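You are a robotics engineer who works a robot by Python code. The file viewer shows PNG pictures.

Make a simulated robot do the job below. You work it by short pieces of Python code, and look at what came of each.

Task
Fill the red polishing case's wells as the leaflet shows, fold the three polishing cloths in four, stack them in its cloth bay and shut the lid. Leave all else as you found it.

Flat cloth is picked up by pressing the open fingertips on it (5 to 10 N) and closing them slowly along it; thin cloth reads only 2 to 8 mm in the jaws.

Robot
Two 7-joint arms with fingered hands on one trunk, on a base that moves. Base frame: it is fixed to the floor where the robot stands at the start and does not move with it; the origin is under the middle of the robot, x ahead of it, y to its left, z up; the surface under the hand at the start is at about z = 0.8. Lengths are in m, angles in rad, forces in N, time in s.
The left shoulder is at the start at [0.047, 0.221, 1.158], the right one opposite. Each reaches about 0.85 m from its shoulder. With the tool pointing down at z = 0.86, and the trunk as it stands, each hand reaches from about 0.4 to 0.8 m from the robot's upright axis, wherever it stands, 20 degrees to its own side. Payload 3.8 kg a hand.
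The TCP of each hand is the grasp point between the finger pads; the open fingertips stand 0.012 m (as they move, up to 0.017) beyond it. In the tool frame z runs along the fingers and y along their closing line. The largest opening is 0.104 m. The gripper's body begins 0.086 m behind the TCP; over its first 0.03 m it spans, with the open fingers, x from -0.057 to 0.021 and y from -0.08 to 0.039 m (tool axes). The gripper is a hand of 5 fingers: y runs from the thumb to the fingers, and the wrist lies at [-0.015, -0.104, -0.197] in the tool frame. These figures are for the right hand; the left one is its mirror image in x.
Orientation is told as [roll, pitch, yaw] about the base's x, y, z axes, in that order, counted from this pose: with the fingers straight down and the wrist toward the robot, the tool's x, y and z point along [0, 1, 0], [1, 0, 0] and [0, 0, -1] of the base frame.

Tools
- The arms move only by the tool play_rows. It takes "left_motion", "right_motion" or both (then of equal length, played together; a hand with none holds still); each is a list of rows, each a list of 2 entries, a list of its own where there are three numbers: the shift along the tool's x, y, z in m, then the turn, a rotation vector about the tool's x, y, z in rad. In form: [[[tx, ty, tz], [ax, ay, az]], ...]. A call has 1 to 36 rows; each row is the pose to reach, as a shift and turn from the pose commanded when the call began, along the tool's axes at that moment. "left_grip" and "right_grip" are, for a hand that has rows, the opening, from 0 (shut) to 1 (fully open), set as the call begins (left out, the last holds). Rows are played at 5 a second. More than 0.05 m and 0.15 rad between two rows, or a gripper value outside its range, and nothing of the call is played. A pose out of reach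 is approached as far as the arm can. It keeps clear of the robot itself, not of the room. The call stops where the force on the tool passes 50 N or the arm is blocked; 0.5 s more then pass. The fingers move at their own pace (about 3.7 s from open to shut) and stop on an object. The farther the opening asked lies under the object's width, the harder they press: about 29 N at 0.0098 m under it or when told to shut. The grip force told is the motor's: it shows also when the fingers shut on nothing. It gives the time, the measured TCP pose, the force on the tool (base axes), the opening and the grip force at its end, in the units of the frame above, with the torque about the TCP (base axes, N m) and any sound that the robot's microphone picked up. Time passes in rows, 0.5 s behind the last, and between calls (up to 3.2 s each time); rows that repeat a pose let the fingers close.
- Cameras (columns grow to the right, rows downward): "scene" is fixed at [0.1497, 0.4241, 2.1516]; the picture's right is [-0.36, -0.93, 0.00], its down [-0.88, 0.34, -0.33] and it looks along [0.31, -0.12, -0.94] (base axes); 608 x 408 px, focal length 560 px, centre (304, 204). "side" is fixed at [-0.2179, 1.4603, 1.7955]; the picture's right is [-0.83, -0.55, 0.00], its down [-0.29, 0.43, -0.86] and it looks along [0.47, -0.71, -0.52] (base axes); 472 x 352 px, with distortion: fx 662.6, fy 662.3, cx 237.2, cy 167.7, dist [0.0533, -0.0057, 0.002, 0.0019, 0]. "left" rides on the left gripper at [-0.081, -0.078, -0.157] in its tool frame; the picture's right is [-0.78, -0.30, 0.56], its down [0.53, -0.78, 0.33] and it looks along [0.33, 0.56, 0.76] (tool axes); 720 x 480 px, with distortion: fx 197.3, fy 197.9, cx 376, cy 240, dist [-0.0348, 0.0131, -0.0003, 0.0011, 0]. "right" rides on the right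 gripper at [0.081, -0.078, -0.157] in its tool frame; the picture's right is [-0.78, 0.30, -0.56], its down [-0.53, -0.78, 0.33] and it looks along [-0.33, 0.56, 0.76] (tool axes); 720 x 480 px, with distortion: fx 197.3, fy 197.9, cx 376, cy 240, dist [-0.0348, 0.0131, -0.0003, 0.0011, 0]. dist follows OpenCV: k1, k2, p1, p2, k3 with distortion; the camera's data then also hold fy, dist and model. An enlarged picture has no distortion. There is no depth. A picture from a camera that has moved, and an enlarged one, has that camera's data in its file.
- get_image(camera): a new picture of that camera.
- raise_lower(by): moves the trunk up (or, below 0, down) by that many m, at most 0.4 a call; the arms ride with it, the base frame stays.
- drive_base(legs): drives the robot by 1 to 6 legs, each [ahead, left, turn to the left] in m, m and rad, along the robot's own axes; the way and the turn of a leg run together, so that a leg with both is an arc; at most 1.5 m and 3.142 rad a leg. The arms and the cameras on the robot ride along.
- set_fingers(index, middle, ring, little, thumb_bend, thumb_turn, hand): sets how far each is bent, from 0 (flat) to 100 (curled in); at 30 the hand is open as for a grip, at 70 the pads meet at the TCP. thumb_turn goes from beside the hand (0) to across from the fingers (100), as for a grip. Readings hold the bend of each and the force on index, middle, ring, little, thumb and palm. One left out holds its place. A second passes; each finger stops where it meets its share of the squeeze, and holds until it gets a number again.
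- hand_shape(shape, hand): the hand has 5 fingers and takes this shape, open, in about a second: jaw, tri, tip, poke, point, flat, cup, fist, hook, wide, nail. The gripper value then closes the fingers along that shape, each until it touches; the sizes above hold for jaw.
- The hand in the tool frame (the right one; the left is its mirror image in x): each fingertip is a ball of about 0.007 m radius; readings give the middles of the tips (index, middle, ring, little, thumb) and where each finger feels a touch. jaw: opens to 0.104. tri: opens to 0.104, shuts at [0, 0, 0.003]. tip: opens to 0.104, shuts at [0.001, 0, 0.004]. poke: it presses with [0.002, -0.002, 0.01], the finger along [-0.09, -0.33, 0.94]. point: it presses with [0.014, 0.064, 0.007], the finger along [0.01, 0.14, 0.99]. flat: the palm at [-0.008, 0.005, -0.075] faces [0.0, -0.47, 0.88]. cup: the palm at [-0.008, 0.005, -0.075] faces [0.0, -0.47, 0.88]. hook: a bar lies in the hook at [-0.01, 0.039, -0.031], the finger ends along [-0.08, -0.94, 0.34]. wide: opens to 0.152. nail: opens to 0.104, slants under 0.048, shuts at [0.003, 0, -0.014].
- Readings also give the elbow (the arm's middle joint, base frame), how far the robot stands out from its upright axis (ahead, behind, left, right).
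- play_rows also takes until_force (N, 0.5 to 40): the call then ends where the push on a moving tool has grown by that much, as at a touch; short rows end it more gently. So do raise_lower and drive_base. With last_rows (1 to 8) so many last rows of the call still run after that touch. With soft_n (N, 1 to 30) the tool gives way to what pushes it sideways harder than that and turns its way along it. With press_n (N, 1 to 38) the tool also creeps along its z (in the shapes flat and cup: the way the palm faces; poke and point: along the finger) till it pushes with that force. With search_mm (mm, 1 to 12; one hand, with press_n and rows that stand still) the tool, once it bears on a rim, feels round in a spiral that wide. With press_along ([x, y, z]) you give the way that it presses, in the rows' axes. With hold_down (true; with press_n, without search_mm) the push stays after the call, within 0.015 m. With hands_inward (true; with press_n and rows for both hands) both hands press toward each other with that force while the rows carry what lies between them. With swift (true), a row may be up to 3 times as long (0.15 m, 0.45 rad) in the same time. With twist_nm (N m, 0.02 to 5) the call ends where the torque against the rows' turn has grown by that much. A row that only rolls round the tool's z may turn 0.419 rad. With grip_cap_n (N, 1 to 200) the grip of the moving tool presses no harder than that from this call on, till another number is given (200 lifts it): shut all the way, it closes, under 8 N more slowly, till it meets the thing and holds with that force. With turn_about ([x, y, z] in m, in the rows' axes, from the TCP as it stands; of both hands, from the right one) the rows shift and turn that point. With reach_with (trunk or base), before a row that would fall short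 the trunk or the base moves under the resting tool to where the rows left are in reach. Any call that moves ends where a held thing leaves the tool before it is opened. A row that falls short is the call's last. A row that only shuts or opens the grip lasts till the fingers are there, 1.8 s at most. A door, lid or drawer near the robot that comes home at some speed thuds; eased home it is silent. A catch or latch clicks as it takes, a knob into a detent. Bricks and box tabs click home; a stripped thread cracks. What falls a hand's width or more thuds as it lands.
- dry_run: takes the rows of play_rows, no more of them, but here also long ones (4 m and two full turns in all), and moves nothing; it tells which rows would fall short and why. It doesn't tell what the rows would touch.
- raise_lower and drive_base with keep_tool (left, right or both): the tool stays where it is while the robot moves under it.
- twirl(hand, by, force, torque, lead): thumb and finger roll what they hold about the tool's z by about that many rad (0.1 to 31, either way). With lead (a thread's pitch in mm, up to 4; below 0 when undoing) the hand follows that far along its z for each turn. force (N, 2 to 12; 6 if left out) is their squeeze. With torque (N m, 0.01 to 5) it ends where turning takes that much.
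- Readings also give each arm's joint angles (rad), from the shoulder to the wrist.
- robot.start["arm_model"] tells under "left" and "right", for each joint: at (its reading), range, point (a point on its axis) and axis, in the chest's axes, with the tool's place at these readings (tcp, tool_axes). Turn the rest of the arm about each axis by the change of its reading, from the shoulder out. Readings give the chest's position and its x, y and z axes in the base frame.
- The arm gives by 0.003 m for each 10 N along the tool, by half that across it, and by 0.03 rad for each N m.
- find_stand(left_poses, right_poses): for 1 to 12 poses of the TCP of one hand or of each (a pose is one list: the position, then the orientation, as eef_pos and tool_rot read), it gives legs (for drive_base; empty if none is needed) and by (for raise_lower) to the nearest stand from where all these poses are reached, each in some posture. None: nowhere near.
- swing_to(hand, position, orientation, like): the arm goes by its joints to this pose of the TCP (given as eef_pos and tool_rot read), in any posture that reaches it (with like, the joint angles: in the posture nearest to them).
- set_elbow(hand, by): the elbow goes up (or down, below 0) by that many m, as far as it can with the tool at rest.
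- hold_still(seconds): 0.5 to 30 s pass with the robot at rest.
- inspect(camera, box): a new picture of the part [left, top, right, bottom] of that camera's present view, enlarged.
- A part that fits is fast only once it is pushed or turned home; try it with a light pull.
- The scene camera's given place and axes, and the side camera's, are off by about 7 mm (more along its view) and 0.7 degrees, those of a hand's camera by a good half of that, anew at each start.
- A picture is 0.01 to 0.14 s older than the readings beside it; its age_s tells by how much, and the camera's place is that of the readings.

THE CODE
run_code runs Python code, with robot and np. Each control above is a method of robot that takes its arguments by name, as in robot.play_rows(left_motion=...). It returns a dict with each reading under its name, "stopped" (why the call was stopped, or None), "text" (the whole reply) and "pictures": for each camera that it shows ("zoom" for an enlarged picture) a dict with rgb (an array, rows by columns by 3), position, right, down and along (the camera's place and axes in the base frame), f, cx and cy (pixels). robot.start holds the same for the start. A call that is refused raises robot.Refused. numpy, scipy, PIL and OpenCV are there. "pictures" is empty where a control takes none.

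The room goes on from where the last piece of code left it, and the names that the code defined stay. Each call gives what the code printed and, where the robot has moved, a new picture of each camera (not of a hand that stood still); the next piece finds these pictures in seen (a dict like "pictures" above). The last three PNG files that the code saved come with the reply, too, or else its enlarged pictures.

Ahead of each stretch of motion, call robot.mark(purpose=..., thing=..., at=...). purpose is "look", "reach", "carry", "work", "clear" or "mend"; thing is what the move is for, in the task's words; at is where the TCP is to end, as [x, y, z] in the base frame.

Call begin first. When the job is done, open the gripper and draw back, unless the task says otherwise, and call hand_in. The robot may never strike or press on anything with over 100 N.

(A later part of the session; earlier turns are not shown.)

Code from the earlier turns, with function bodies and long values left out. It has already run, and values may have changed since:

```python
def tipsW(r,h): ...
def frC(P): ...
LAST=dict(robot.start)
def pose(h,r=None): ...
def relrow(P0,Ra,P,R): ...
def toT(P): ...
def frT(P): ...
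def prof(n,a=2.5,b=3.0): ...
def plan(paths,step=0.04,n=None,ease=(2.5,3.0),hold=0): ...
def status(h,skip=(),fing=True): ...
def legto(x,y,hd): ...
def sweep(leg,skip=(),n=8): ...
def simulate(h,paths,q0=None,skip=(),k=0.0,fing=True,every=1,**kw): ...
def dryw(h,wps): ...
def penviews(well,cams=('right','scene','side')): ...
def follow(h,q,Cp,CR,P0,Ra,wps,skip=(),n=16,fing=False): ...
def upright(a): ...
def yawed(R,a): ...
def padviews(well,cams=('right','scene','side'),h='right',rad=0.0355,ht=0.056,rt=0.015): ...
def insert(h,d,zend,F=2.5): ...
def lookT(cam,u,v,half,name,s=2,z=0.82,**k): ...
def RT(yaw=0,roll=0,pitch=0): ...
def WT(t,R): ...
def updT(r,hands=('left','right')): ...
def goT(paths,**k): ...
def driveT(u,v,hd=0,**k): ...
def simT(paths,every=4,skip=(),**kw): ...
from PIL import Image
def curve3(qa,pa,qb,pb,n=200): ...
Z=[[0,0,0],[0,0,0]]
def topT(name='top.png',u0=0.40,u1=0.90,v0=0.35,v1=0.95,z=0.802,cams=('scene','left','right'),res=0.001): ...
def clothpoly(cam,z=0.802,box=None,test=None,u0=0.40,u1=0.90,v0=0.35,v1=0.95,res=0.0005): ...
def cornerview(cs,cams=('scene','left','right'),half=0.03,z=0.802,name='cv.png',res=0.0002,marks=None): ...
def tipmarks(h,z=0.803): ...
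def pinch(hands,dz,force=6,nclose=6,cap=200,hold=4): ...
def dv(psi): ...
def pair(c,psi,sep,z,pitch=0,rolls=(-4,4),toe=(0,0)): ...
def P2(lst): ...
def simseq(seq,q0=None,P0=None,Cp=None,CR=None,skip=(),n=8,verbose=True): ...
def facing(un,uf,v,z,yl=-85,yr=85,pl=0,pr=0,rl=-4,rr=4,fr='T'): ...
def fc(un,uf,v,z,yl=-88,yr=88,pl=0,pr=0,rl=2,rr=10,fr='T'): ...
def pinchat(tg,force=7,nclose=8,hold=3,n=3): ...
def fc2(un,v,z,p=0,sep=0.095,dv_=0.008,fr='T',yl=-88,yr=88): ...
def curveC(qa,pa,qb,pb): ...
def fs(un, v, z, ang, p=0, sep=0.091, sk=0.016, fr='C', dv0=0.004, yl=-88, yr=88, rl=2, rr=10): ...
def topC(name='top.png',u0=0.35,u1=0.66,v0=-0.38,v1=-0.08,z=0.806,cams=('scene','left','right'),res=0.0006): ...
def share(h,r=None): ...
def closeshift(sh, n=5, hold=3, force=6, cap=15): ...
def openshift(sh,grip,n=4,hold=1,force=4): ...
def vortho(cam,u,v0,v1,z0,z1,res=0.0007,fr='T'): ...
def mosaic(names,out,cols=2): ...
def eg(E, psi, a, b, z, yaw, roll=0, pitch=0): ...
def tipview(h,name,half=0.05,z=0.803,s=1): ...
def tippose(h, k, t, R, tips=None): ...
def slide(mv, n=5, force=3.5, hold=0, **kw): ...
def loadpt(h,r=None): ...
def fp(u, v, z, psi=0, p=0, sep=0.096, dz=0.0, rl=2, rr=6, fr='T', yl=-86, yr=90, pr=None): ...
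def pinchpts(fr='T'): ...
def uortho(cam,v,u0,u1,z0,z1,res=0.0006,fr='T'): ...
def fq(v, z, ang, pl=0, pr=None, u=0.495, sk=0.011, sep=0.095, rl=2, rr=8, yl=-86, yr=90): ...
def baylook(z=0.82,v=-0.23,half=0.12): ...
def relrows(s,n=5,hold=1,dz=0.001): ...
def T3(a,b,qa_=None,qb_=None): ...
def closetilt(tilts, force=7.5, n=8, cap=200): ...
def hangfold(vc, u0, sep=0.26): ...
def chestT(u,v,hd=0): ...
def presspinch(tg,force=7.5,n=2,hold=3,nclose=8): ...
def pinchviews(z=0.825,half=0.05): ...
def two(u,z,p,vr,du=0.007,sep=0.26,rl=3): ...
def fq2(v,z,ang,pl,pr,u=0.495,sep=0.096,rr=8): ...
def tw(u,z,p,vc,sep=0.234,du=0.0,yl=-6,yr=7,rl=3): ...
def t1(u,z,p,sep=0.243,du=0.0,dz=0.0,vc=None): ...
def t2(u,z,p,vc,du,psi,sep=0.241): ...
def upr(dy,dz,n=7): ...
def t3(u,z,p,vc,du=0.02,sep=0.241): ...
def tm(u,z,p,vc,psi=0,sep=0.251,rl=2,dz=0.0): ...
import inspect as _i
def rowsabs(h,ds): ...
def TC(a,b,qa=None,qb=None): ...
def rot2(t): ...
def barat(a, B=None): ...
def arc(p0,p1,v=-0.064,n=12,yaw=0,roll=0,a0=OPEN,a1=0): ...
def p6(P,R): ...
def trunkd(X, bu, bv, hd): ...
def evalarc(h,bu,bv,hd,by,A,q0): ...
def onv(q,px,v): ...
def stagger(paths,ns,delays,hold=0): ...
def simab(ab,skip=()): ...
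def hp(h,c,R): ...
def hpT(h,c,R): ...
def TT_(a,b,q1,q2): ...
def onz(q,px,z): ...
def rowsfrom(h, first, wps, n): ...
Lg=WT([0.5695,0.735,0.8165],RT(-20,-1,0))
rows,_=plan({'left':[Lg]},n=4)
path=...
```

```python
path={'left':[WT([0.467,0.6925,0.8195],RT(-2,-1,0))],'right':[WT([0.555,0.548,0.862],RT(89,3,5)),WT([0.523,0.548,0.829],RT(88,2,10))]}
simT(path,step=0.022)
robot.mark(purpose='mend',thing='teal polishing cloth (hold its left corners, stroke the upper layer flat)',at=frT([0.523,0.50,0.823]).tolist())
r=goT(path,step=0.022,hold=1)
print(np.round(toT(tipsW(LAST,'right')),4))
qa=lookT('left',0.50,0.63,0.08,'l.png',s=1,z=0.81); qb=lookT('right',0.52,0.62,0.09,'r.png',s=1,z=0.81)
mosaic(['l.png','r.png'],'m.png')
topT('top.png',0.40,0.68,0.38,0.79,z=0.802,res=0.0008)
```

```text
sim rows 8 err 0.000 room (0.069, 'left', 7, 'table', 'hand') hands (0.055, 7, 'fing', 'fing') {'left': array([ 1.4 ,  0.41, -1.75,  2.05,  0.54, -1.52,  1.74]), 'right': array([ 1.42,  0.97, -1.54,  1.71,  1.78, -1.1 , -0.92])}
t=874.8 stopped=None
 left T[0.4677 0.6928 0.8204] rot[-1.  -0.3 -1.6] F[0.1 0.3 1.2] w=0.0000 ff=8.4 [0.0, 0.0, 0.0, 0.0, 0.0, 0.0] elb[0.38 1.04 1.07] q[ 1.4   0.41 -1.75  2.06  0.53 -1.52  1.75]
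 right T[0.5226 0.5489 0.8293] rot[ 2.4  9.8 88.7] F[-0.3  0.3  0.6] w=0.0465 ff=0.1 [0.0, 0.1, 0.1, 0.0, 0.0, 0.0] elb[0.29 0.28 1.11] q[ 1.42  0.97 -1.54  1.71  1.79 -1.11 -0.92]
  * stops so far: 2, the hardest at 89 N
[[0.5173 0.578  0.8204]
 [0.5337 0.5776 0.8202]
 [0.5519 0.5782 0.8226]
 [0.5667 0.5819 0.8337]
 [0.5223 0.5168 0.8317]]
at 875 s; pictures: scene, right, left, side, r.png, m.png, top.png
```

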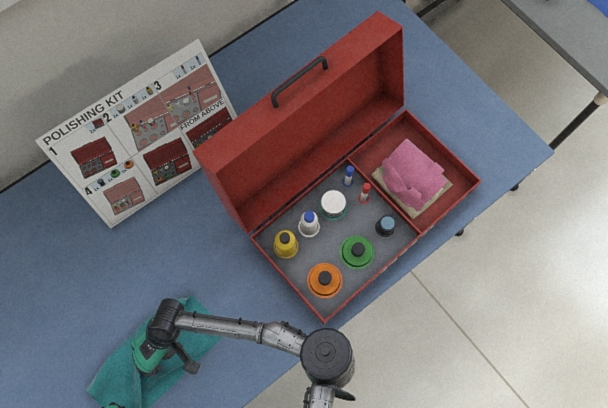

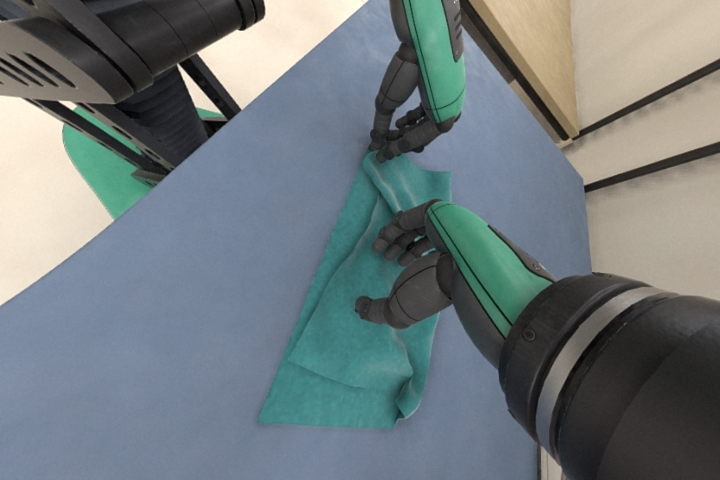

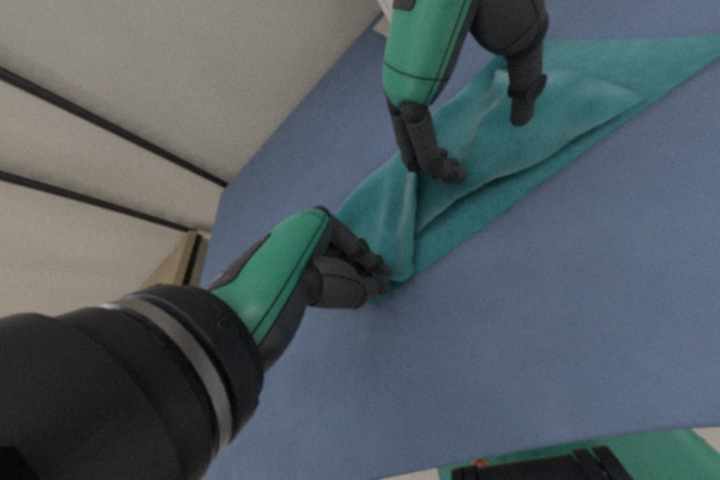

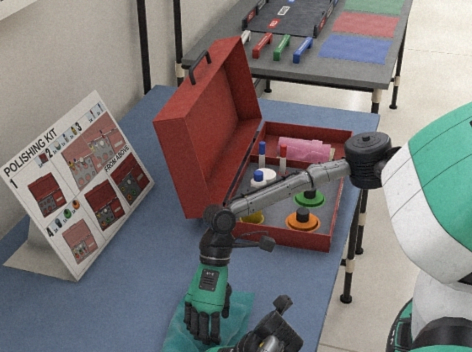

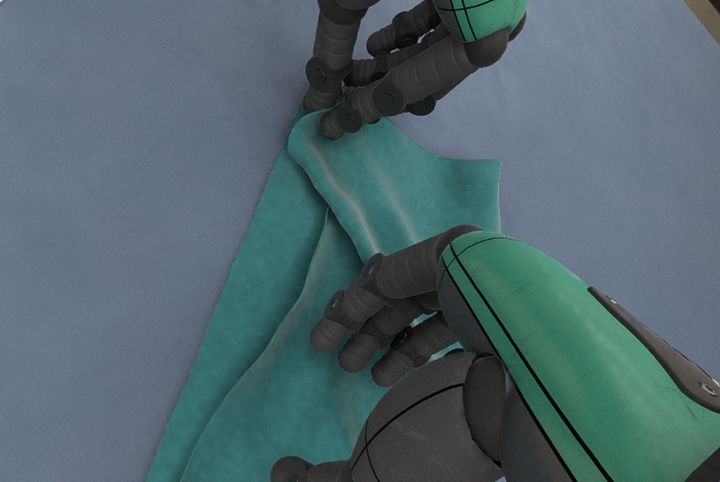

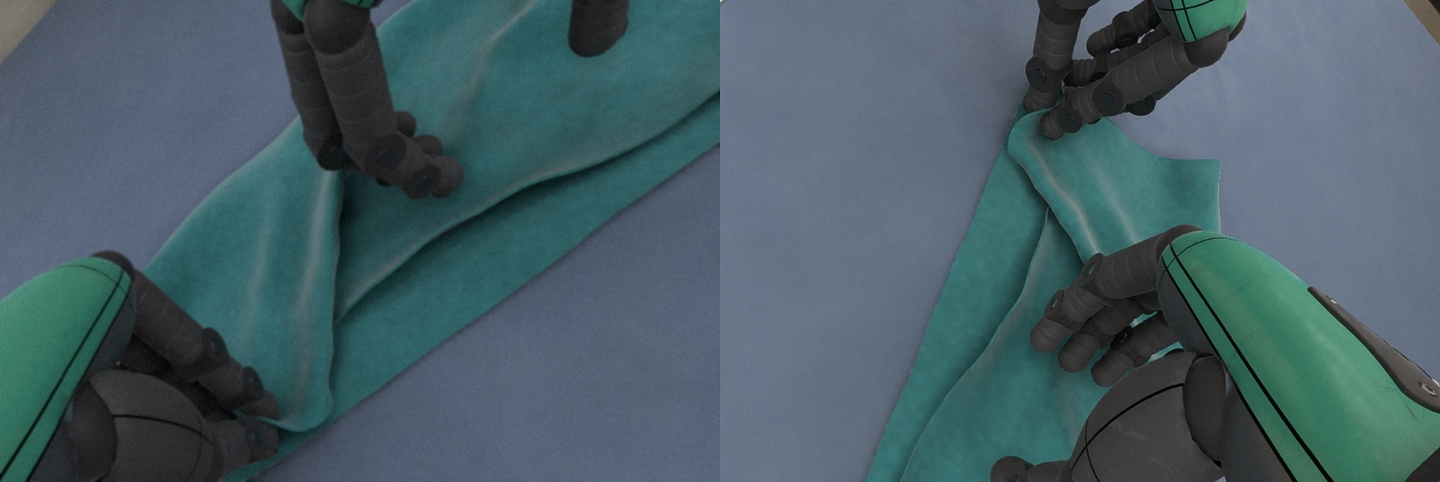

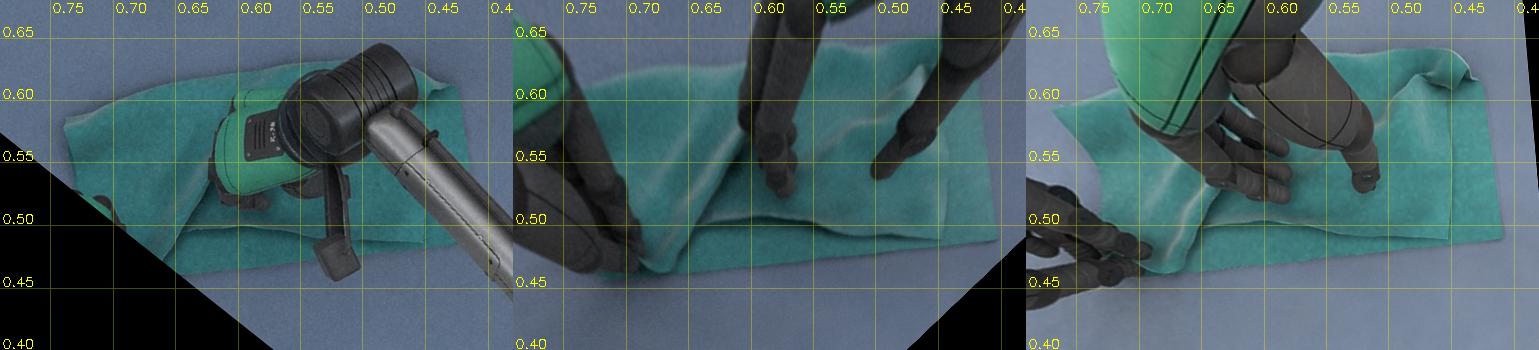

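```python
PR,RR_=pose('right'); dn=np.array([0,0,-0.0075]); st=frT([-0.020,-0.05,0])
ds=[dn*0.5,dn,dn,dn]+[dn+st*k for k in prof(7,1.5,1.5)[0]]
rows=[relrow(PR,RR_,PR+d,RR_) for d in ds]
r=updT(robot.play_rows(left_motion=[Z]*len(rows),right_motion=rows,press_n=2.5))
print(np.round(toT(tipsW(LAST,'right')),4),LAST['left_fingertips'])
qa=lookT('left',0.50,0.62,0.09,'l.png',s=1,z=0.81); qb=lookT('right',0.52,0.62,0.10,'r.png',s=1,z=0.81)
mosaic(['l.png','r.png'],'m.png')
topT('top.png',0.40,0.68,0.38,0.79,z=0.802,res=0.0008)
```

```text
t=877.5 stopped=None
 left T[0.4668 0.6926 0.8193] rot[-0.9 -0.4 -1.6] F[0.3 0.2 2.4] w=0.0000 ff=8.1 [0.0, 0.0, 0.0, 0.0, 0.1, 0.1] elb[0.38 1.04 1.07] q[ 1.4   0.41 -1.76  2.05  0.53 -1.52  1.75]
 right T[0.5027 0.4982 0.8207] rot[ 2.  10.  88.5] F[-0.2  0.5  0.6] w=0.0464 ff=0.0 [0.0, 0.0, 0.0, 0.0, 0.0, 0.0] elb[0.25 0.26 1.11] q[ 1.37  1.12 -1.52  1.76  1.81 -1.11 -1.03]
  * stops so far: 2, the hardest at 89 N
[[0.4974 0.5275 0.8118]
 [0.515  0.5278 0.8109]
 [0.532  0.5275 0.8141]
 [0.5468 0.5312 0.8253]
 [0.5022 0.4662 0.8232]] [[-0.0065, 0.004, 0.0045], [0.0111, 0.0011, 0.0054], [0.028, -0.0014, 0.0004], [0.0435, 0.0016, -0.0127], [-0.0007, -0.0061, 0.0044]]
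at 879 s; pictures: scene, right, side, r.png, m.png, top.png
```

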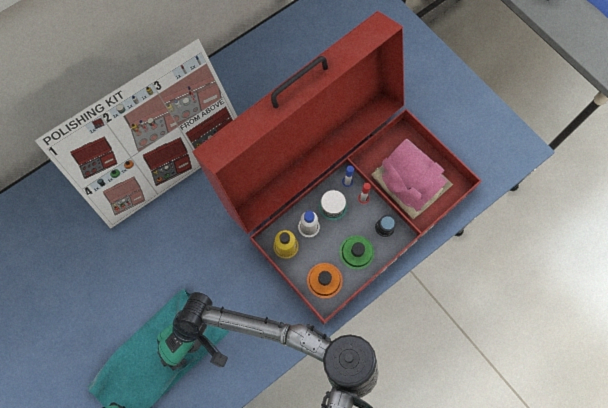

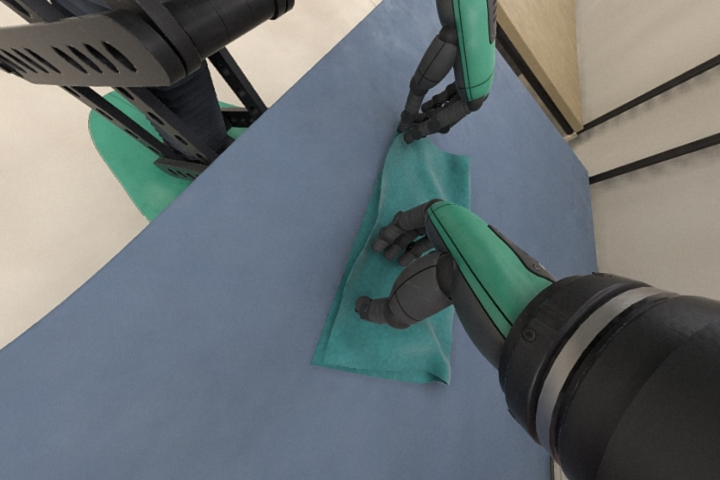

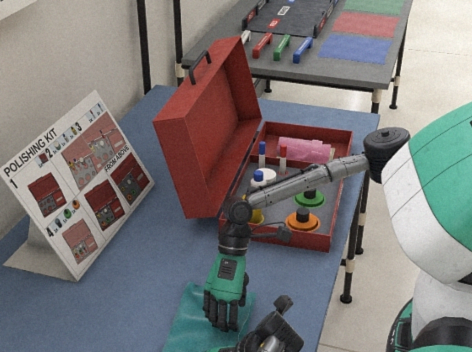

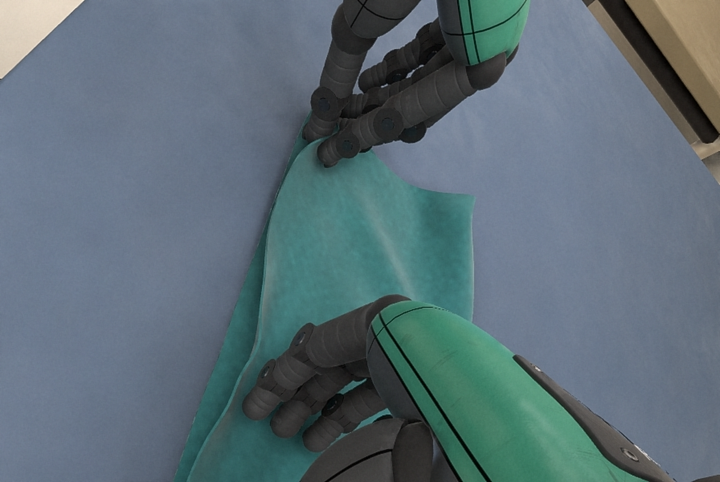

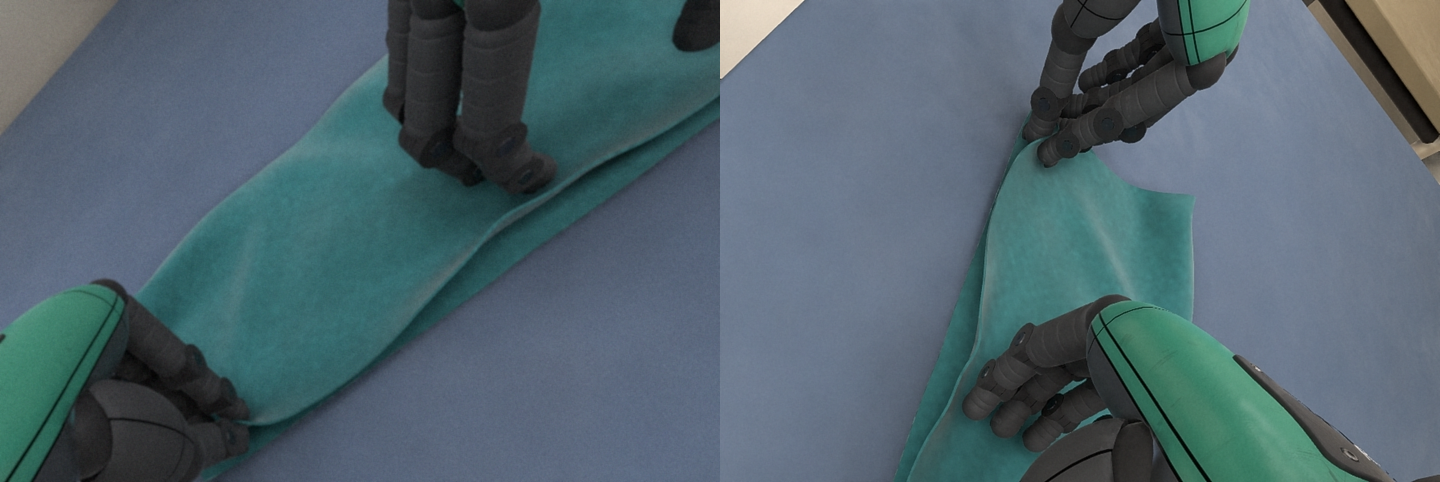

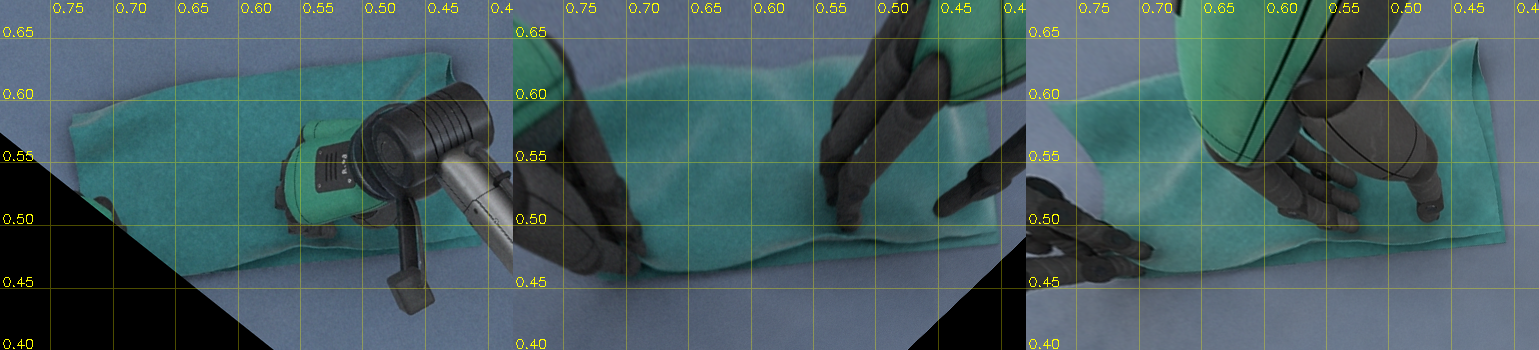

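```python
PL,RL=pose('left'); PR,RR_=pose('right')
dl=frT([-0.018,0,0.005])
Lh=WT([0.478,0.685,0.852],RT(-86,2,-1)); Rh=WT([0.582,0.70,0.862],RT(90,3,-1))
rl,al=rowsfrom('left',[(PL+dl*k*np.array([1,1,0])+np.array([0,0,min(0.005,0.003+0.004*k)]),RL) for k in (0.12,0.3,0.55,0.8,1.0)],[(PL+dl+[0,0,0.03],RL),WT([0.462,0.69,0.865],RT(-50,1,0)),Lh],14)
rr,ar=rowsfrom('right',[(PR+np.array([0,0,z]),RR_) for z in (0.003,0.010,0.02,0.03)],[WT([0.545,0.55,0.875],RT(89,3,5)),WT([0.588,0.64,0.875],RT(90,3,1)),Rh],15)
simab({'left':al,'right':ar})
robot.mark(purpose='reach',thing='teal polishing cloth (left end of the folded strip)',at=frT([0.478,0.69,0.818]).tolist())
print(robot.dry_run(left_motion=rl,right_motion=rr)['text'][:60])
```

```text
rows 19 err 0.000 step 0.020 rot 0.136 room (0.071, 'right', 0, 'table', 'hand') hands (0.029, 18, 'fing', 'thumb') {'left': array([ 1.65,  0.6 , -1.84,  1.89,  1.58, -0.65, -0.27]), 'right': array([ 1.43,  0.56, -1.46,  1.38,  1.9 , -1.07, -0.91])}
every row is in reach
left fingertips at the last pose, as n
at 879 s; pictures: scene, side
```

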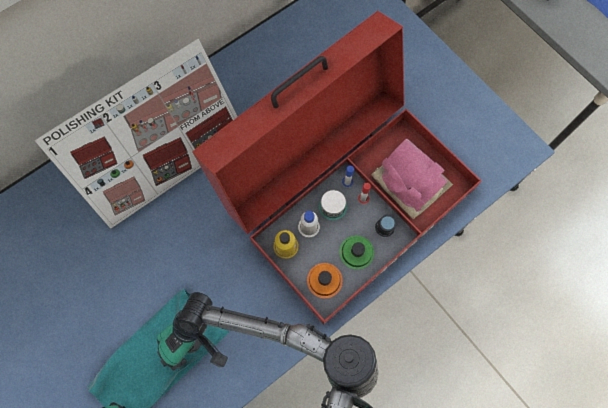

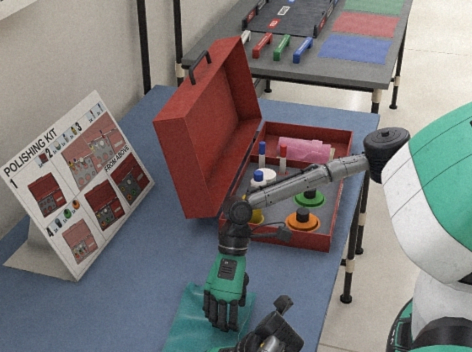

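```python
r=updT(robot.play_rows(left_motion=rl,right_motion=rr,left_grip=0.40,right_grip=0.42))
topT('top.png',0.42,0.66,0.60,0.79,z=0.803,res=0.0005)
tipview('left','l.png',half=0.05,z=0.803); tipview('right','r.png',half=0.05,z=0.803)
qa=lookT('left',0.575,0.71,0.06,'l2.png',s=1,z=0.815); qb=lookT('right',0.49,0.70,0.06,'r2.png',s=1,z=0.81)
mosaic(['l.png','r.png','l2.png','r2.png'],'m.png'); Image.open('top.png').save('top2.png')
for h in ('left','right'): print(h,np.round(toT(tipsW(LAST,h)),4)[[0,1,4]])
```

```text
t=886.8 stopped=None
 left T[0.4788 0.6848 0.8511] rot[  1.5  -0.9 -86.4] F[-0.2  0.7  0.3] w=0.0405 ff=0.1 [0.0, 0.0, 0.1, 0.0, 0.0, 0.1] elb[0.37 1.09 1.13] q[ 1.62  0.61 -1.8   1.88  1.58 -0.68 -0.3 ]
 right T[0.5823 0.7004 0.8611] rot[ 3.4 -0.7 89.9] F[-0.4  0.3  0.5] w=0.0435 ff=0.1 [0.1, 0.0, 0.0, 0.1, 0.1, 0.0] elb[0.36 0.38 1.09] q[ 1.43  0.55 -1.47  1.37  1.9  -1.08 -0.91]
  * stops so far: 2, the hardest at 89 N
left [[0.4747 0.6564 0.848 ]
 [0.4916 0.657  0.8481]
 [0.477  0.7137 0.8472]]
right [[0.5763 0.7294 0.8576]
 [0.5935 0.73   0.8568]
 [0.5827 0.6705 0.8581]]
at 887 s; pictures: scene, right, left, side, r2.png, m.png, top2.png
```

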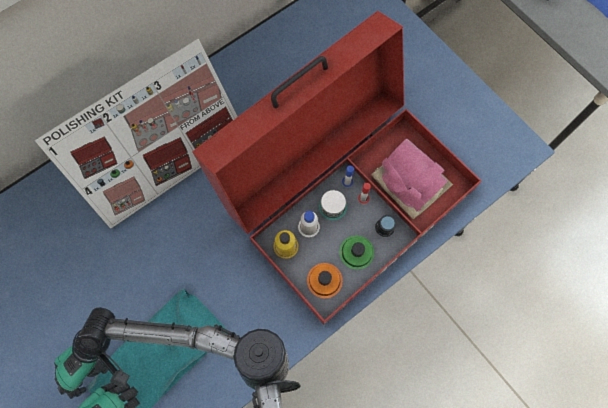

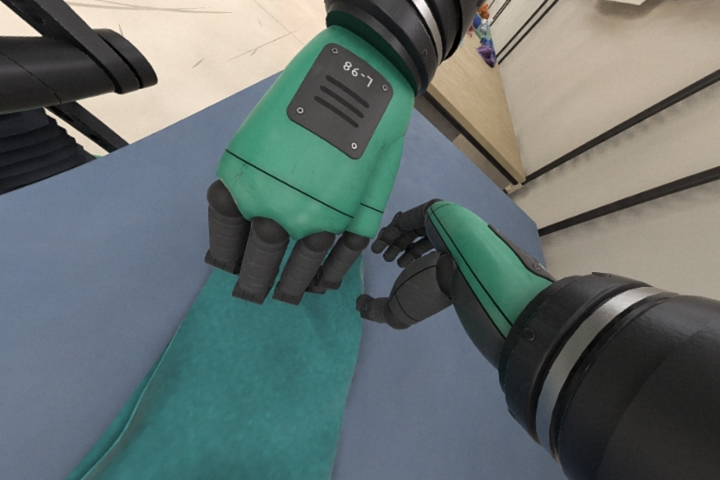

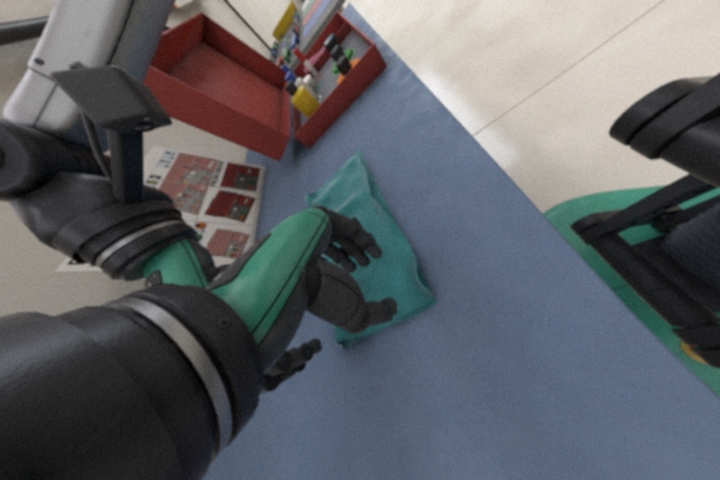

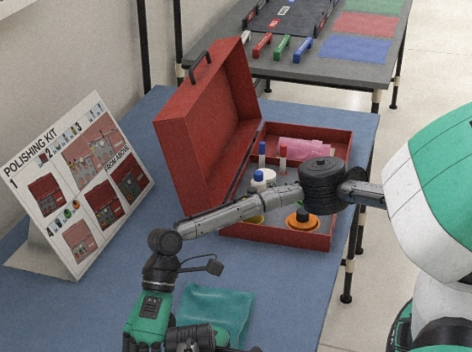

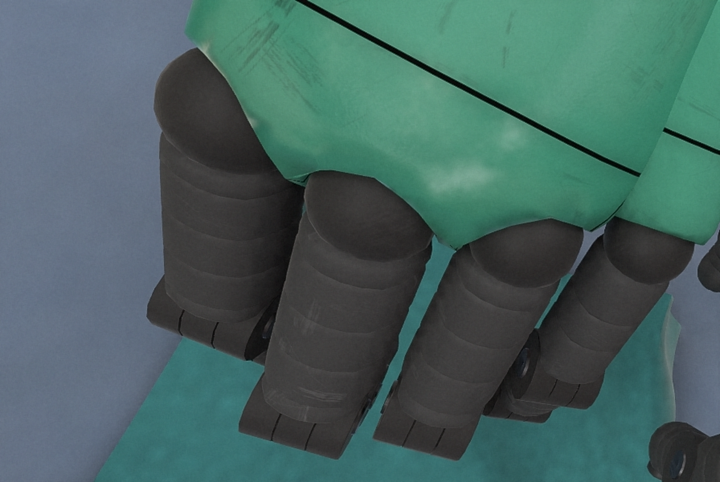

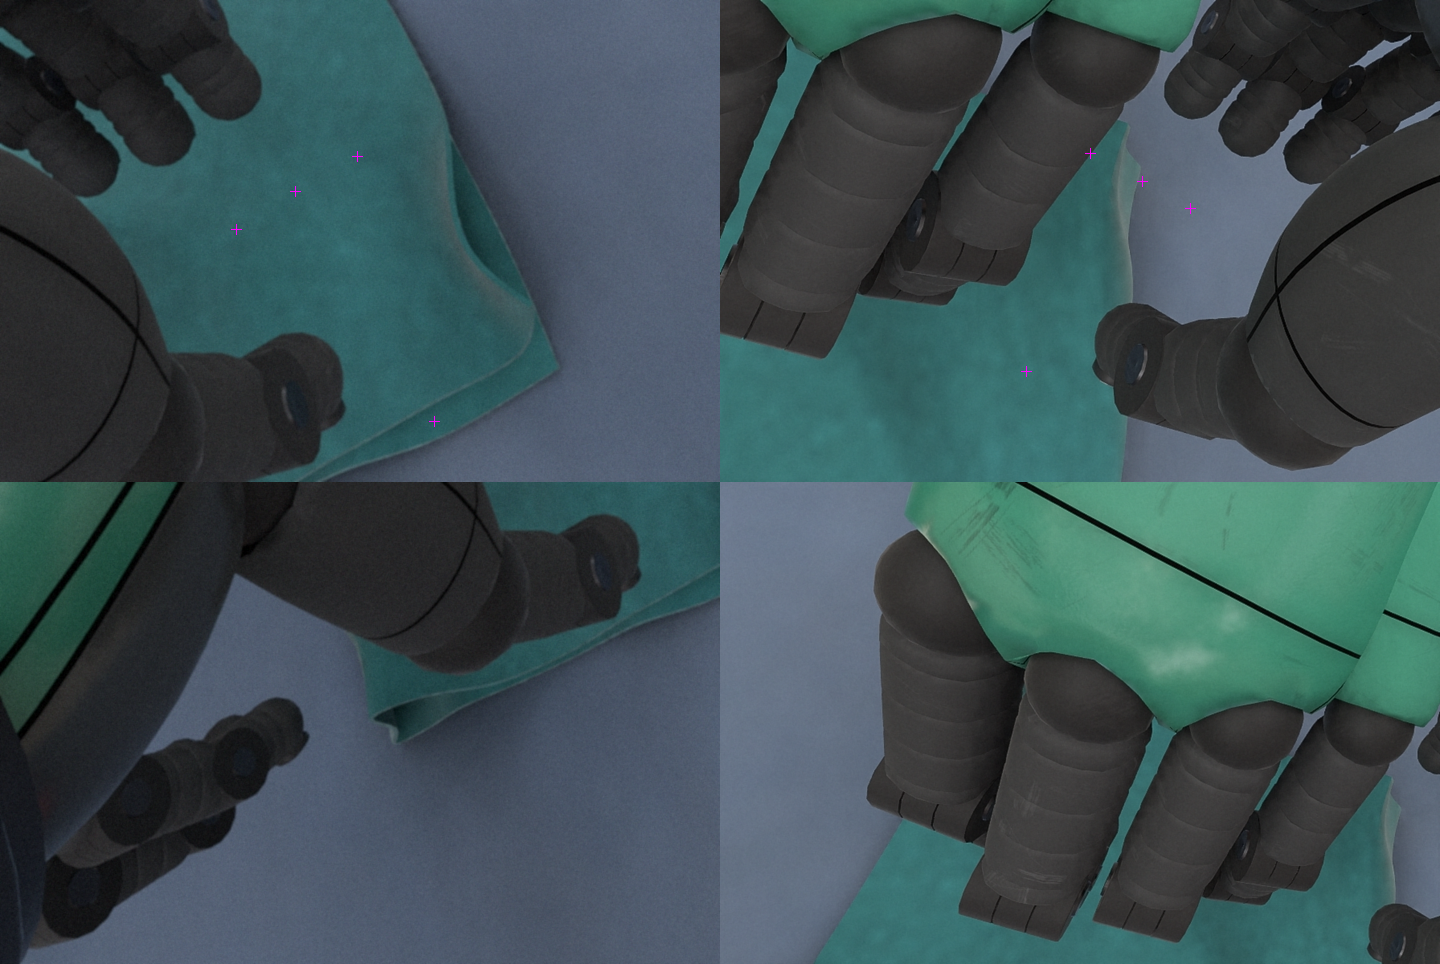

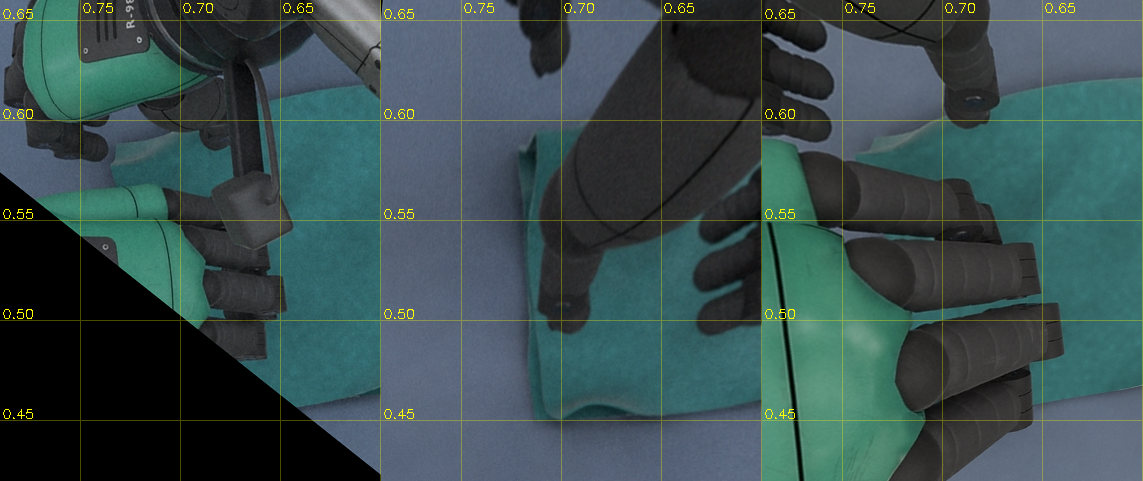

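```python
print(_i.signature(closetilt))
gl=WT([0.4735,0.6825,0.8185],RT(-87,1.5,-0.8)); gr=WT([0.576,0.6955,0.819],RT(90,2.0,-0.8))
simT({'left':[gl],'right':[gr]},n=4)
rows,_=plan({'left':[gl],'right':[gr]},n=4,hold=4,ease=(1.5,2.0))
updT(robot.play_rows(**rows,press_n=7),('left','right')); tl={}
for h in ('left','right'):
    s_=float(np.clip(loadpt(h),0,1)); d=-(s_-0.42)*2.2; tl[h]=(d,d-0.9)
print(tl)
closetilt(tl,7,9,cap=14)
pinchviews(z=0.815,half=0.05)
```

```text
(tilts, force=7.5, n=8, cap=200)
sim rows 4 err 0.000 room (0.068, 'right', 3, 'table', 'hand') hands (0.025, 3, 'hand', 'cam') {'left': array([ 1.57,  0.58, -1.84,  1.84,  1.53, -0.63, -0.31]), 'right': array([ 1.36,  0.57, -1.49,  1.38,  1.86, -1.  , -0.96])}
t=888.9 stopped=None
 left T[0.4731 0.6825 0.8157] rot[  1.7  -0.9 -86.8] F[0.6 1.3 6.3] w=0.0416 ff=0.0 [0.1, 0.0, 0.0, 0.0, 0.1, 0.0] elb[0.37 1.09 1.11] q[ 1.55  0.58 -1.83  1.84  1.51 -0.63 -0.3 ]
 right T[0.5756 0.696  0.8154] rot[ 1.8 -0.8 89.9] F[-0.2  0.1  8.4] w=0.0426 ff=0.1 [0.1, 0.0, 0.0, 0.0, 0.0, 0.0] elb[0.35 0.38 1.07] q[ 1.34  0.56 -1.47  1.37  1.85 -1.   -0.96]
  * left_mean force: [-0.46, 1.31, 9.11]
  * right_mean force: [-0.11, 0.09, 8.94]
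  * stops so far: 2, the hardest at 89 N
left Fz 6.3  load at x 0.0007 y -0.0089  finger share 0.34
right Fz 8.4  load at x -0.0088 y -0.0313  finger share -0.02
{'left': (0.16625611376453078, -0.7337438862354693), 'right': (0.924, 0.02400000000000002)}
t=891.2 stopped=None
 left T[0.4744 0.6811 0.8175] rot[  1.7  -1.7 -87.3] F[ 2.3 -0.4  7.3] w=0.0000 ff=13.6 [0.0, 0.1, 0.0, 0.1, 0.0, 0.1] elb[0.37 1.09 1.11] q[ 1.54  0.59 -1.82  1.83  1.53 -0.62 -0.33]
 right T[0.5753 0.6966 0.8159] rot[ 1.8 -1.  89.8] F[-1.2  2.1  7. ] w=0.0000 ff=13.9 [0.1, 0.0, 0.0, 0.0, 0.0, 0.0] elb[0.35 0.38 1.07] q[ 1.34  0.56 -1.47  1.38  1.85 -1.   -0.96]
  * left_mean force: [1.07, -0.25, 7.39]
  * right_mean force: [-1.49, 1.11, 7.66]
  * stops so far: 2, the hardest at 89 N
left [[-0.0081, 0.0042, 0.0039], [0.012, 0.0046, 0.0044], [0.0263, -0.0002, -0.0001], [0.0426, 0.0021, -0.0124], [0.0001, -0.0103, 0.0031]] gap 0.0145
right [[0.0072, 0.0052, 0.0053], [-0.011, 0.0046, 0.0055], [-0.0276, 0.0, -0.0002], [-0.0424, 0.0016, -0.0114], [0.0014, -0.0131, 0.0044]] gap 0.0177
at 892 s; pictures: scene, right, left, side, r2.png, l2.png, m.png
```

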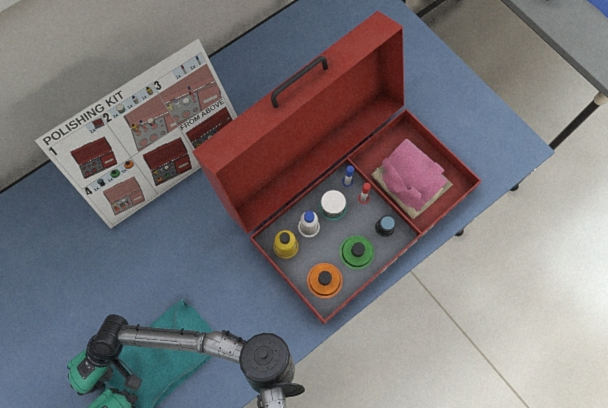

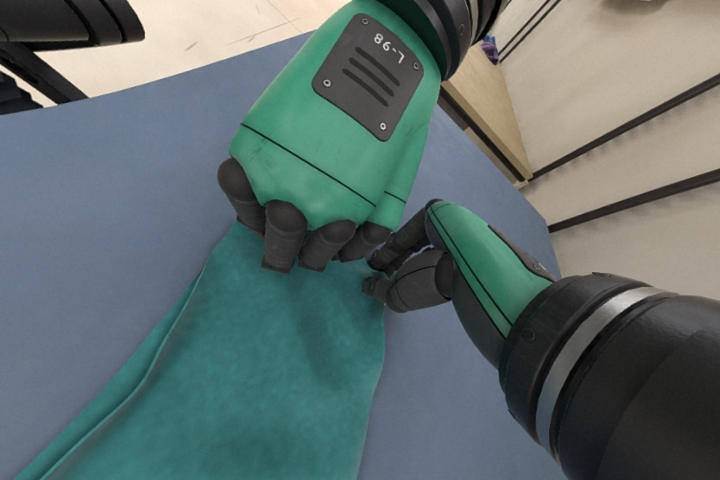

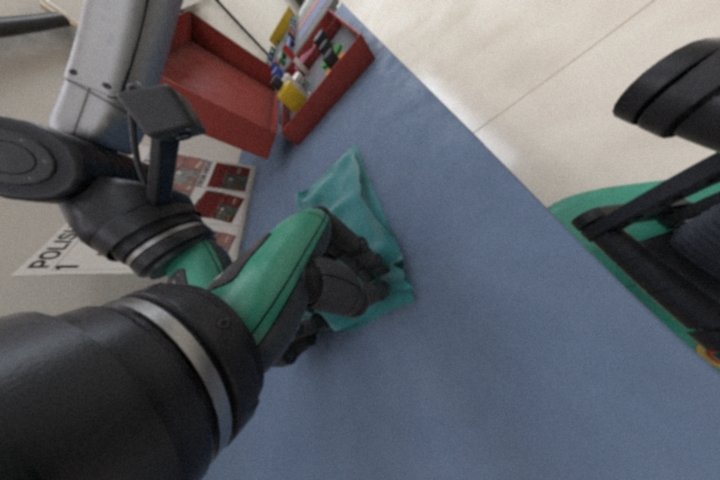

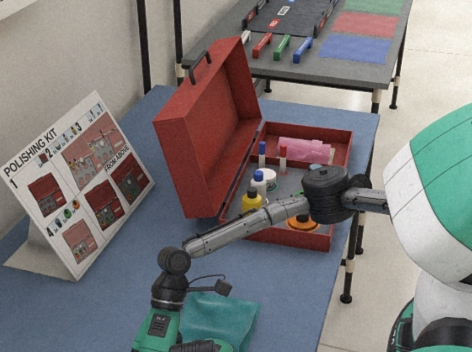

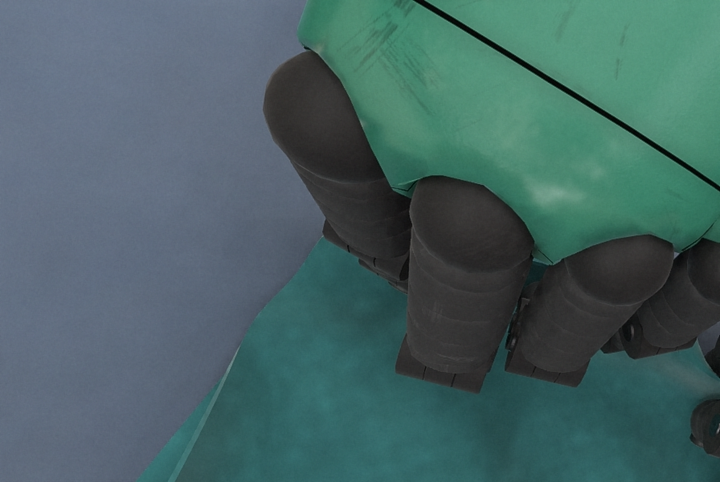

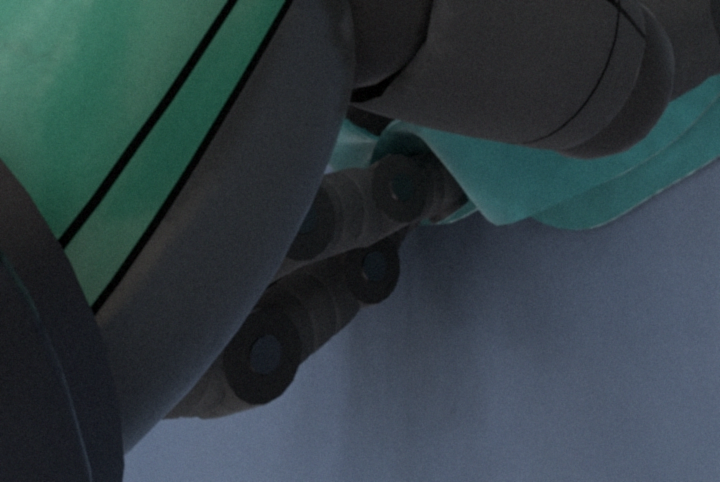

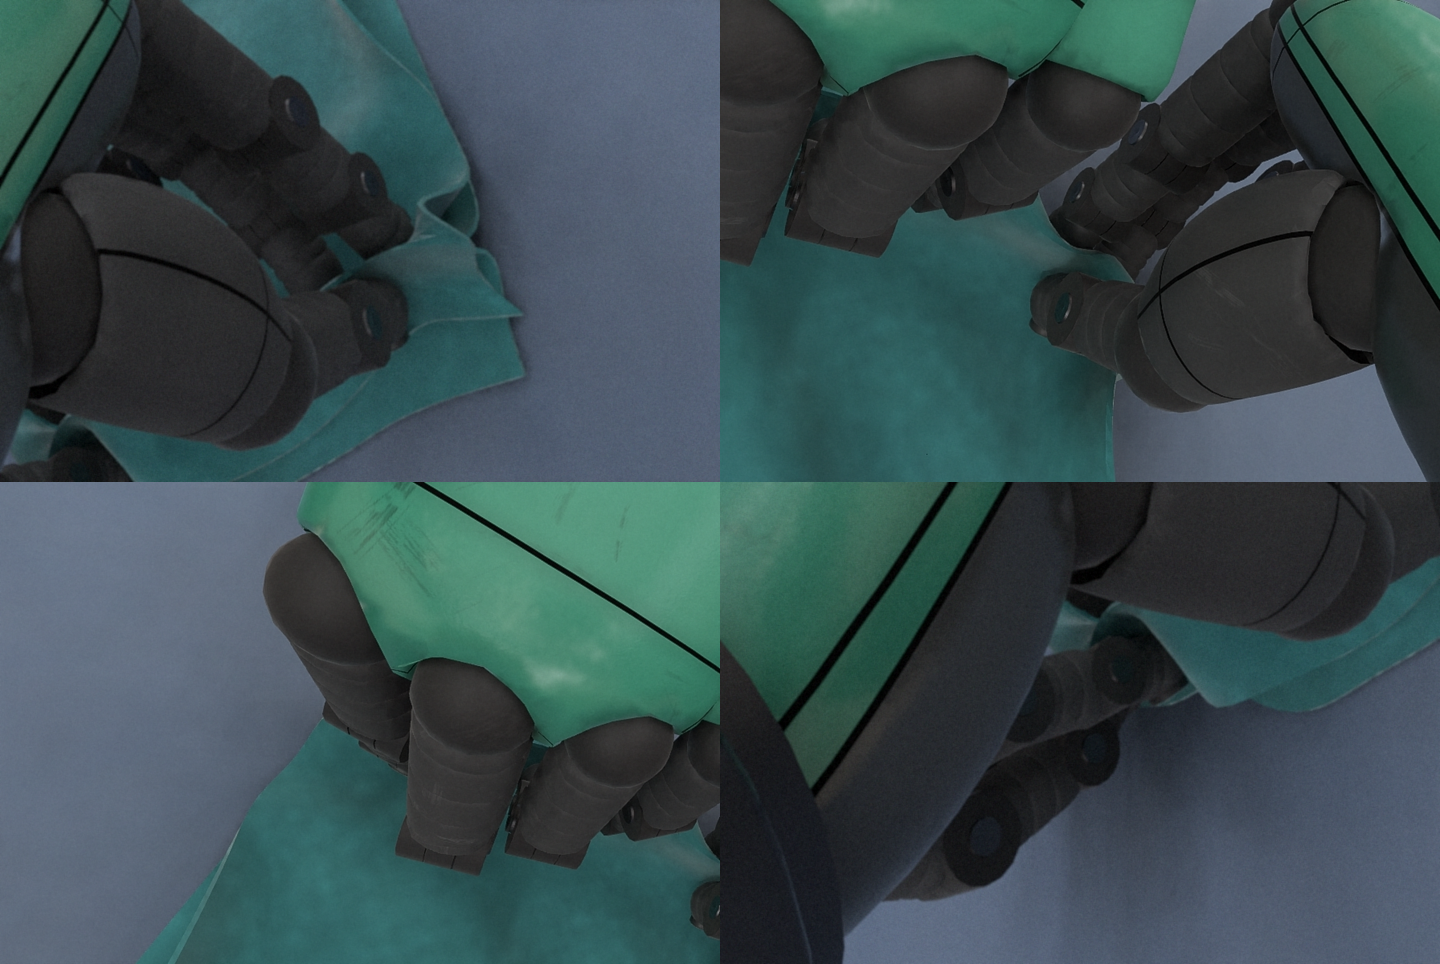

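```python
OFF={'left':np.array([-0.001,-0.003,0.003]),'right':np.array([0.001,-0.004,0.004])}
print(pinchpts())
robot.mark(purpose='carry',thing='teal polishing cloth (folded strip, by its end)',at=frC([0.45,-0.2,1.2]).tolist())
pl_,pr_=pose('left'),pose('right')
rows,_=plan({'left':[(pl_[0]+frT([0.001,-0.004,0.047]),pl_[1])],'right':[(pr_[0]+frT([-0.001,-0.004,0.049]),pr_[1])]},n=6,hold=1)
r=updT(robot.play_rows(**rows,grip_cap_n=8))
for h in ('left','right'): print(h,LAST[h+'_fingertips'])
pinchviews(z=0.845,half=0.06)
```

```text
[array([0.4734, 0.684 , 0.8144]), array([0.5742, 0.6927, 0.8119])]
t=893.5 stopped=None
 left T[0.4744 0.6783 0.861 ] rot[  1.6  -1.6 -86.9] F[0.  0.5 0. ] w=0.0000 ff=8.3 [0.0, 0.1, 0.0, 0.0, 0.1, 0.1] elb[0.37 1.09 1.13] q[ 1.61  0.61 -1.76  1.89  1.57 -0.7  -0.28]
 right T[0.5749 0.6913 0.8611] rot[ 1.9 -0.9 89.8] F[-0.8  0.7  0.3] w=0.0000 ff=7.9 [0.0, 0.0, 0.1, 0.0, 0.1, 0.0] elb[0.35 0.37 1.08] q[ 1.4   0.61 -1.43  1.45  1.85 -1.07 -0.89]
  * stops so far: 2, the hardest at 89 N
left [[-0.0052, 0.0046, 0.0043], [0.0124, 0.0039, 0.0057], [0.0263, -0.0002, -0.0001], [0.0426, 0.0021, -0.0124], [0.0013, -0.0111, 0.0034]]
right [[0.0046, 0.0043, 0.0043], [-0.0118, 0.0048, 0.0045], [-0.0276, 0.0, -0.0002], [-0.0424, 0.0016, -0.0114], [0.0, -0.0132, 0.0037]]
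at 893 s; pictures: scene, right, left, side, r2.png, l2.png, m.png
```

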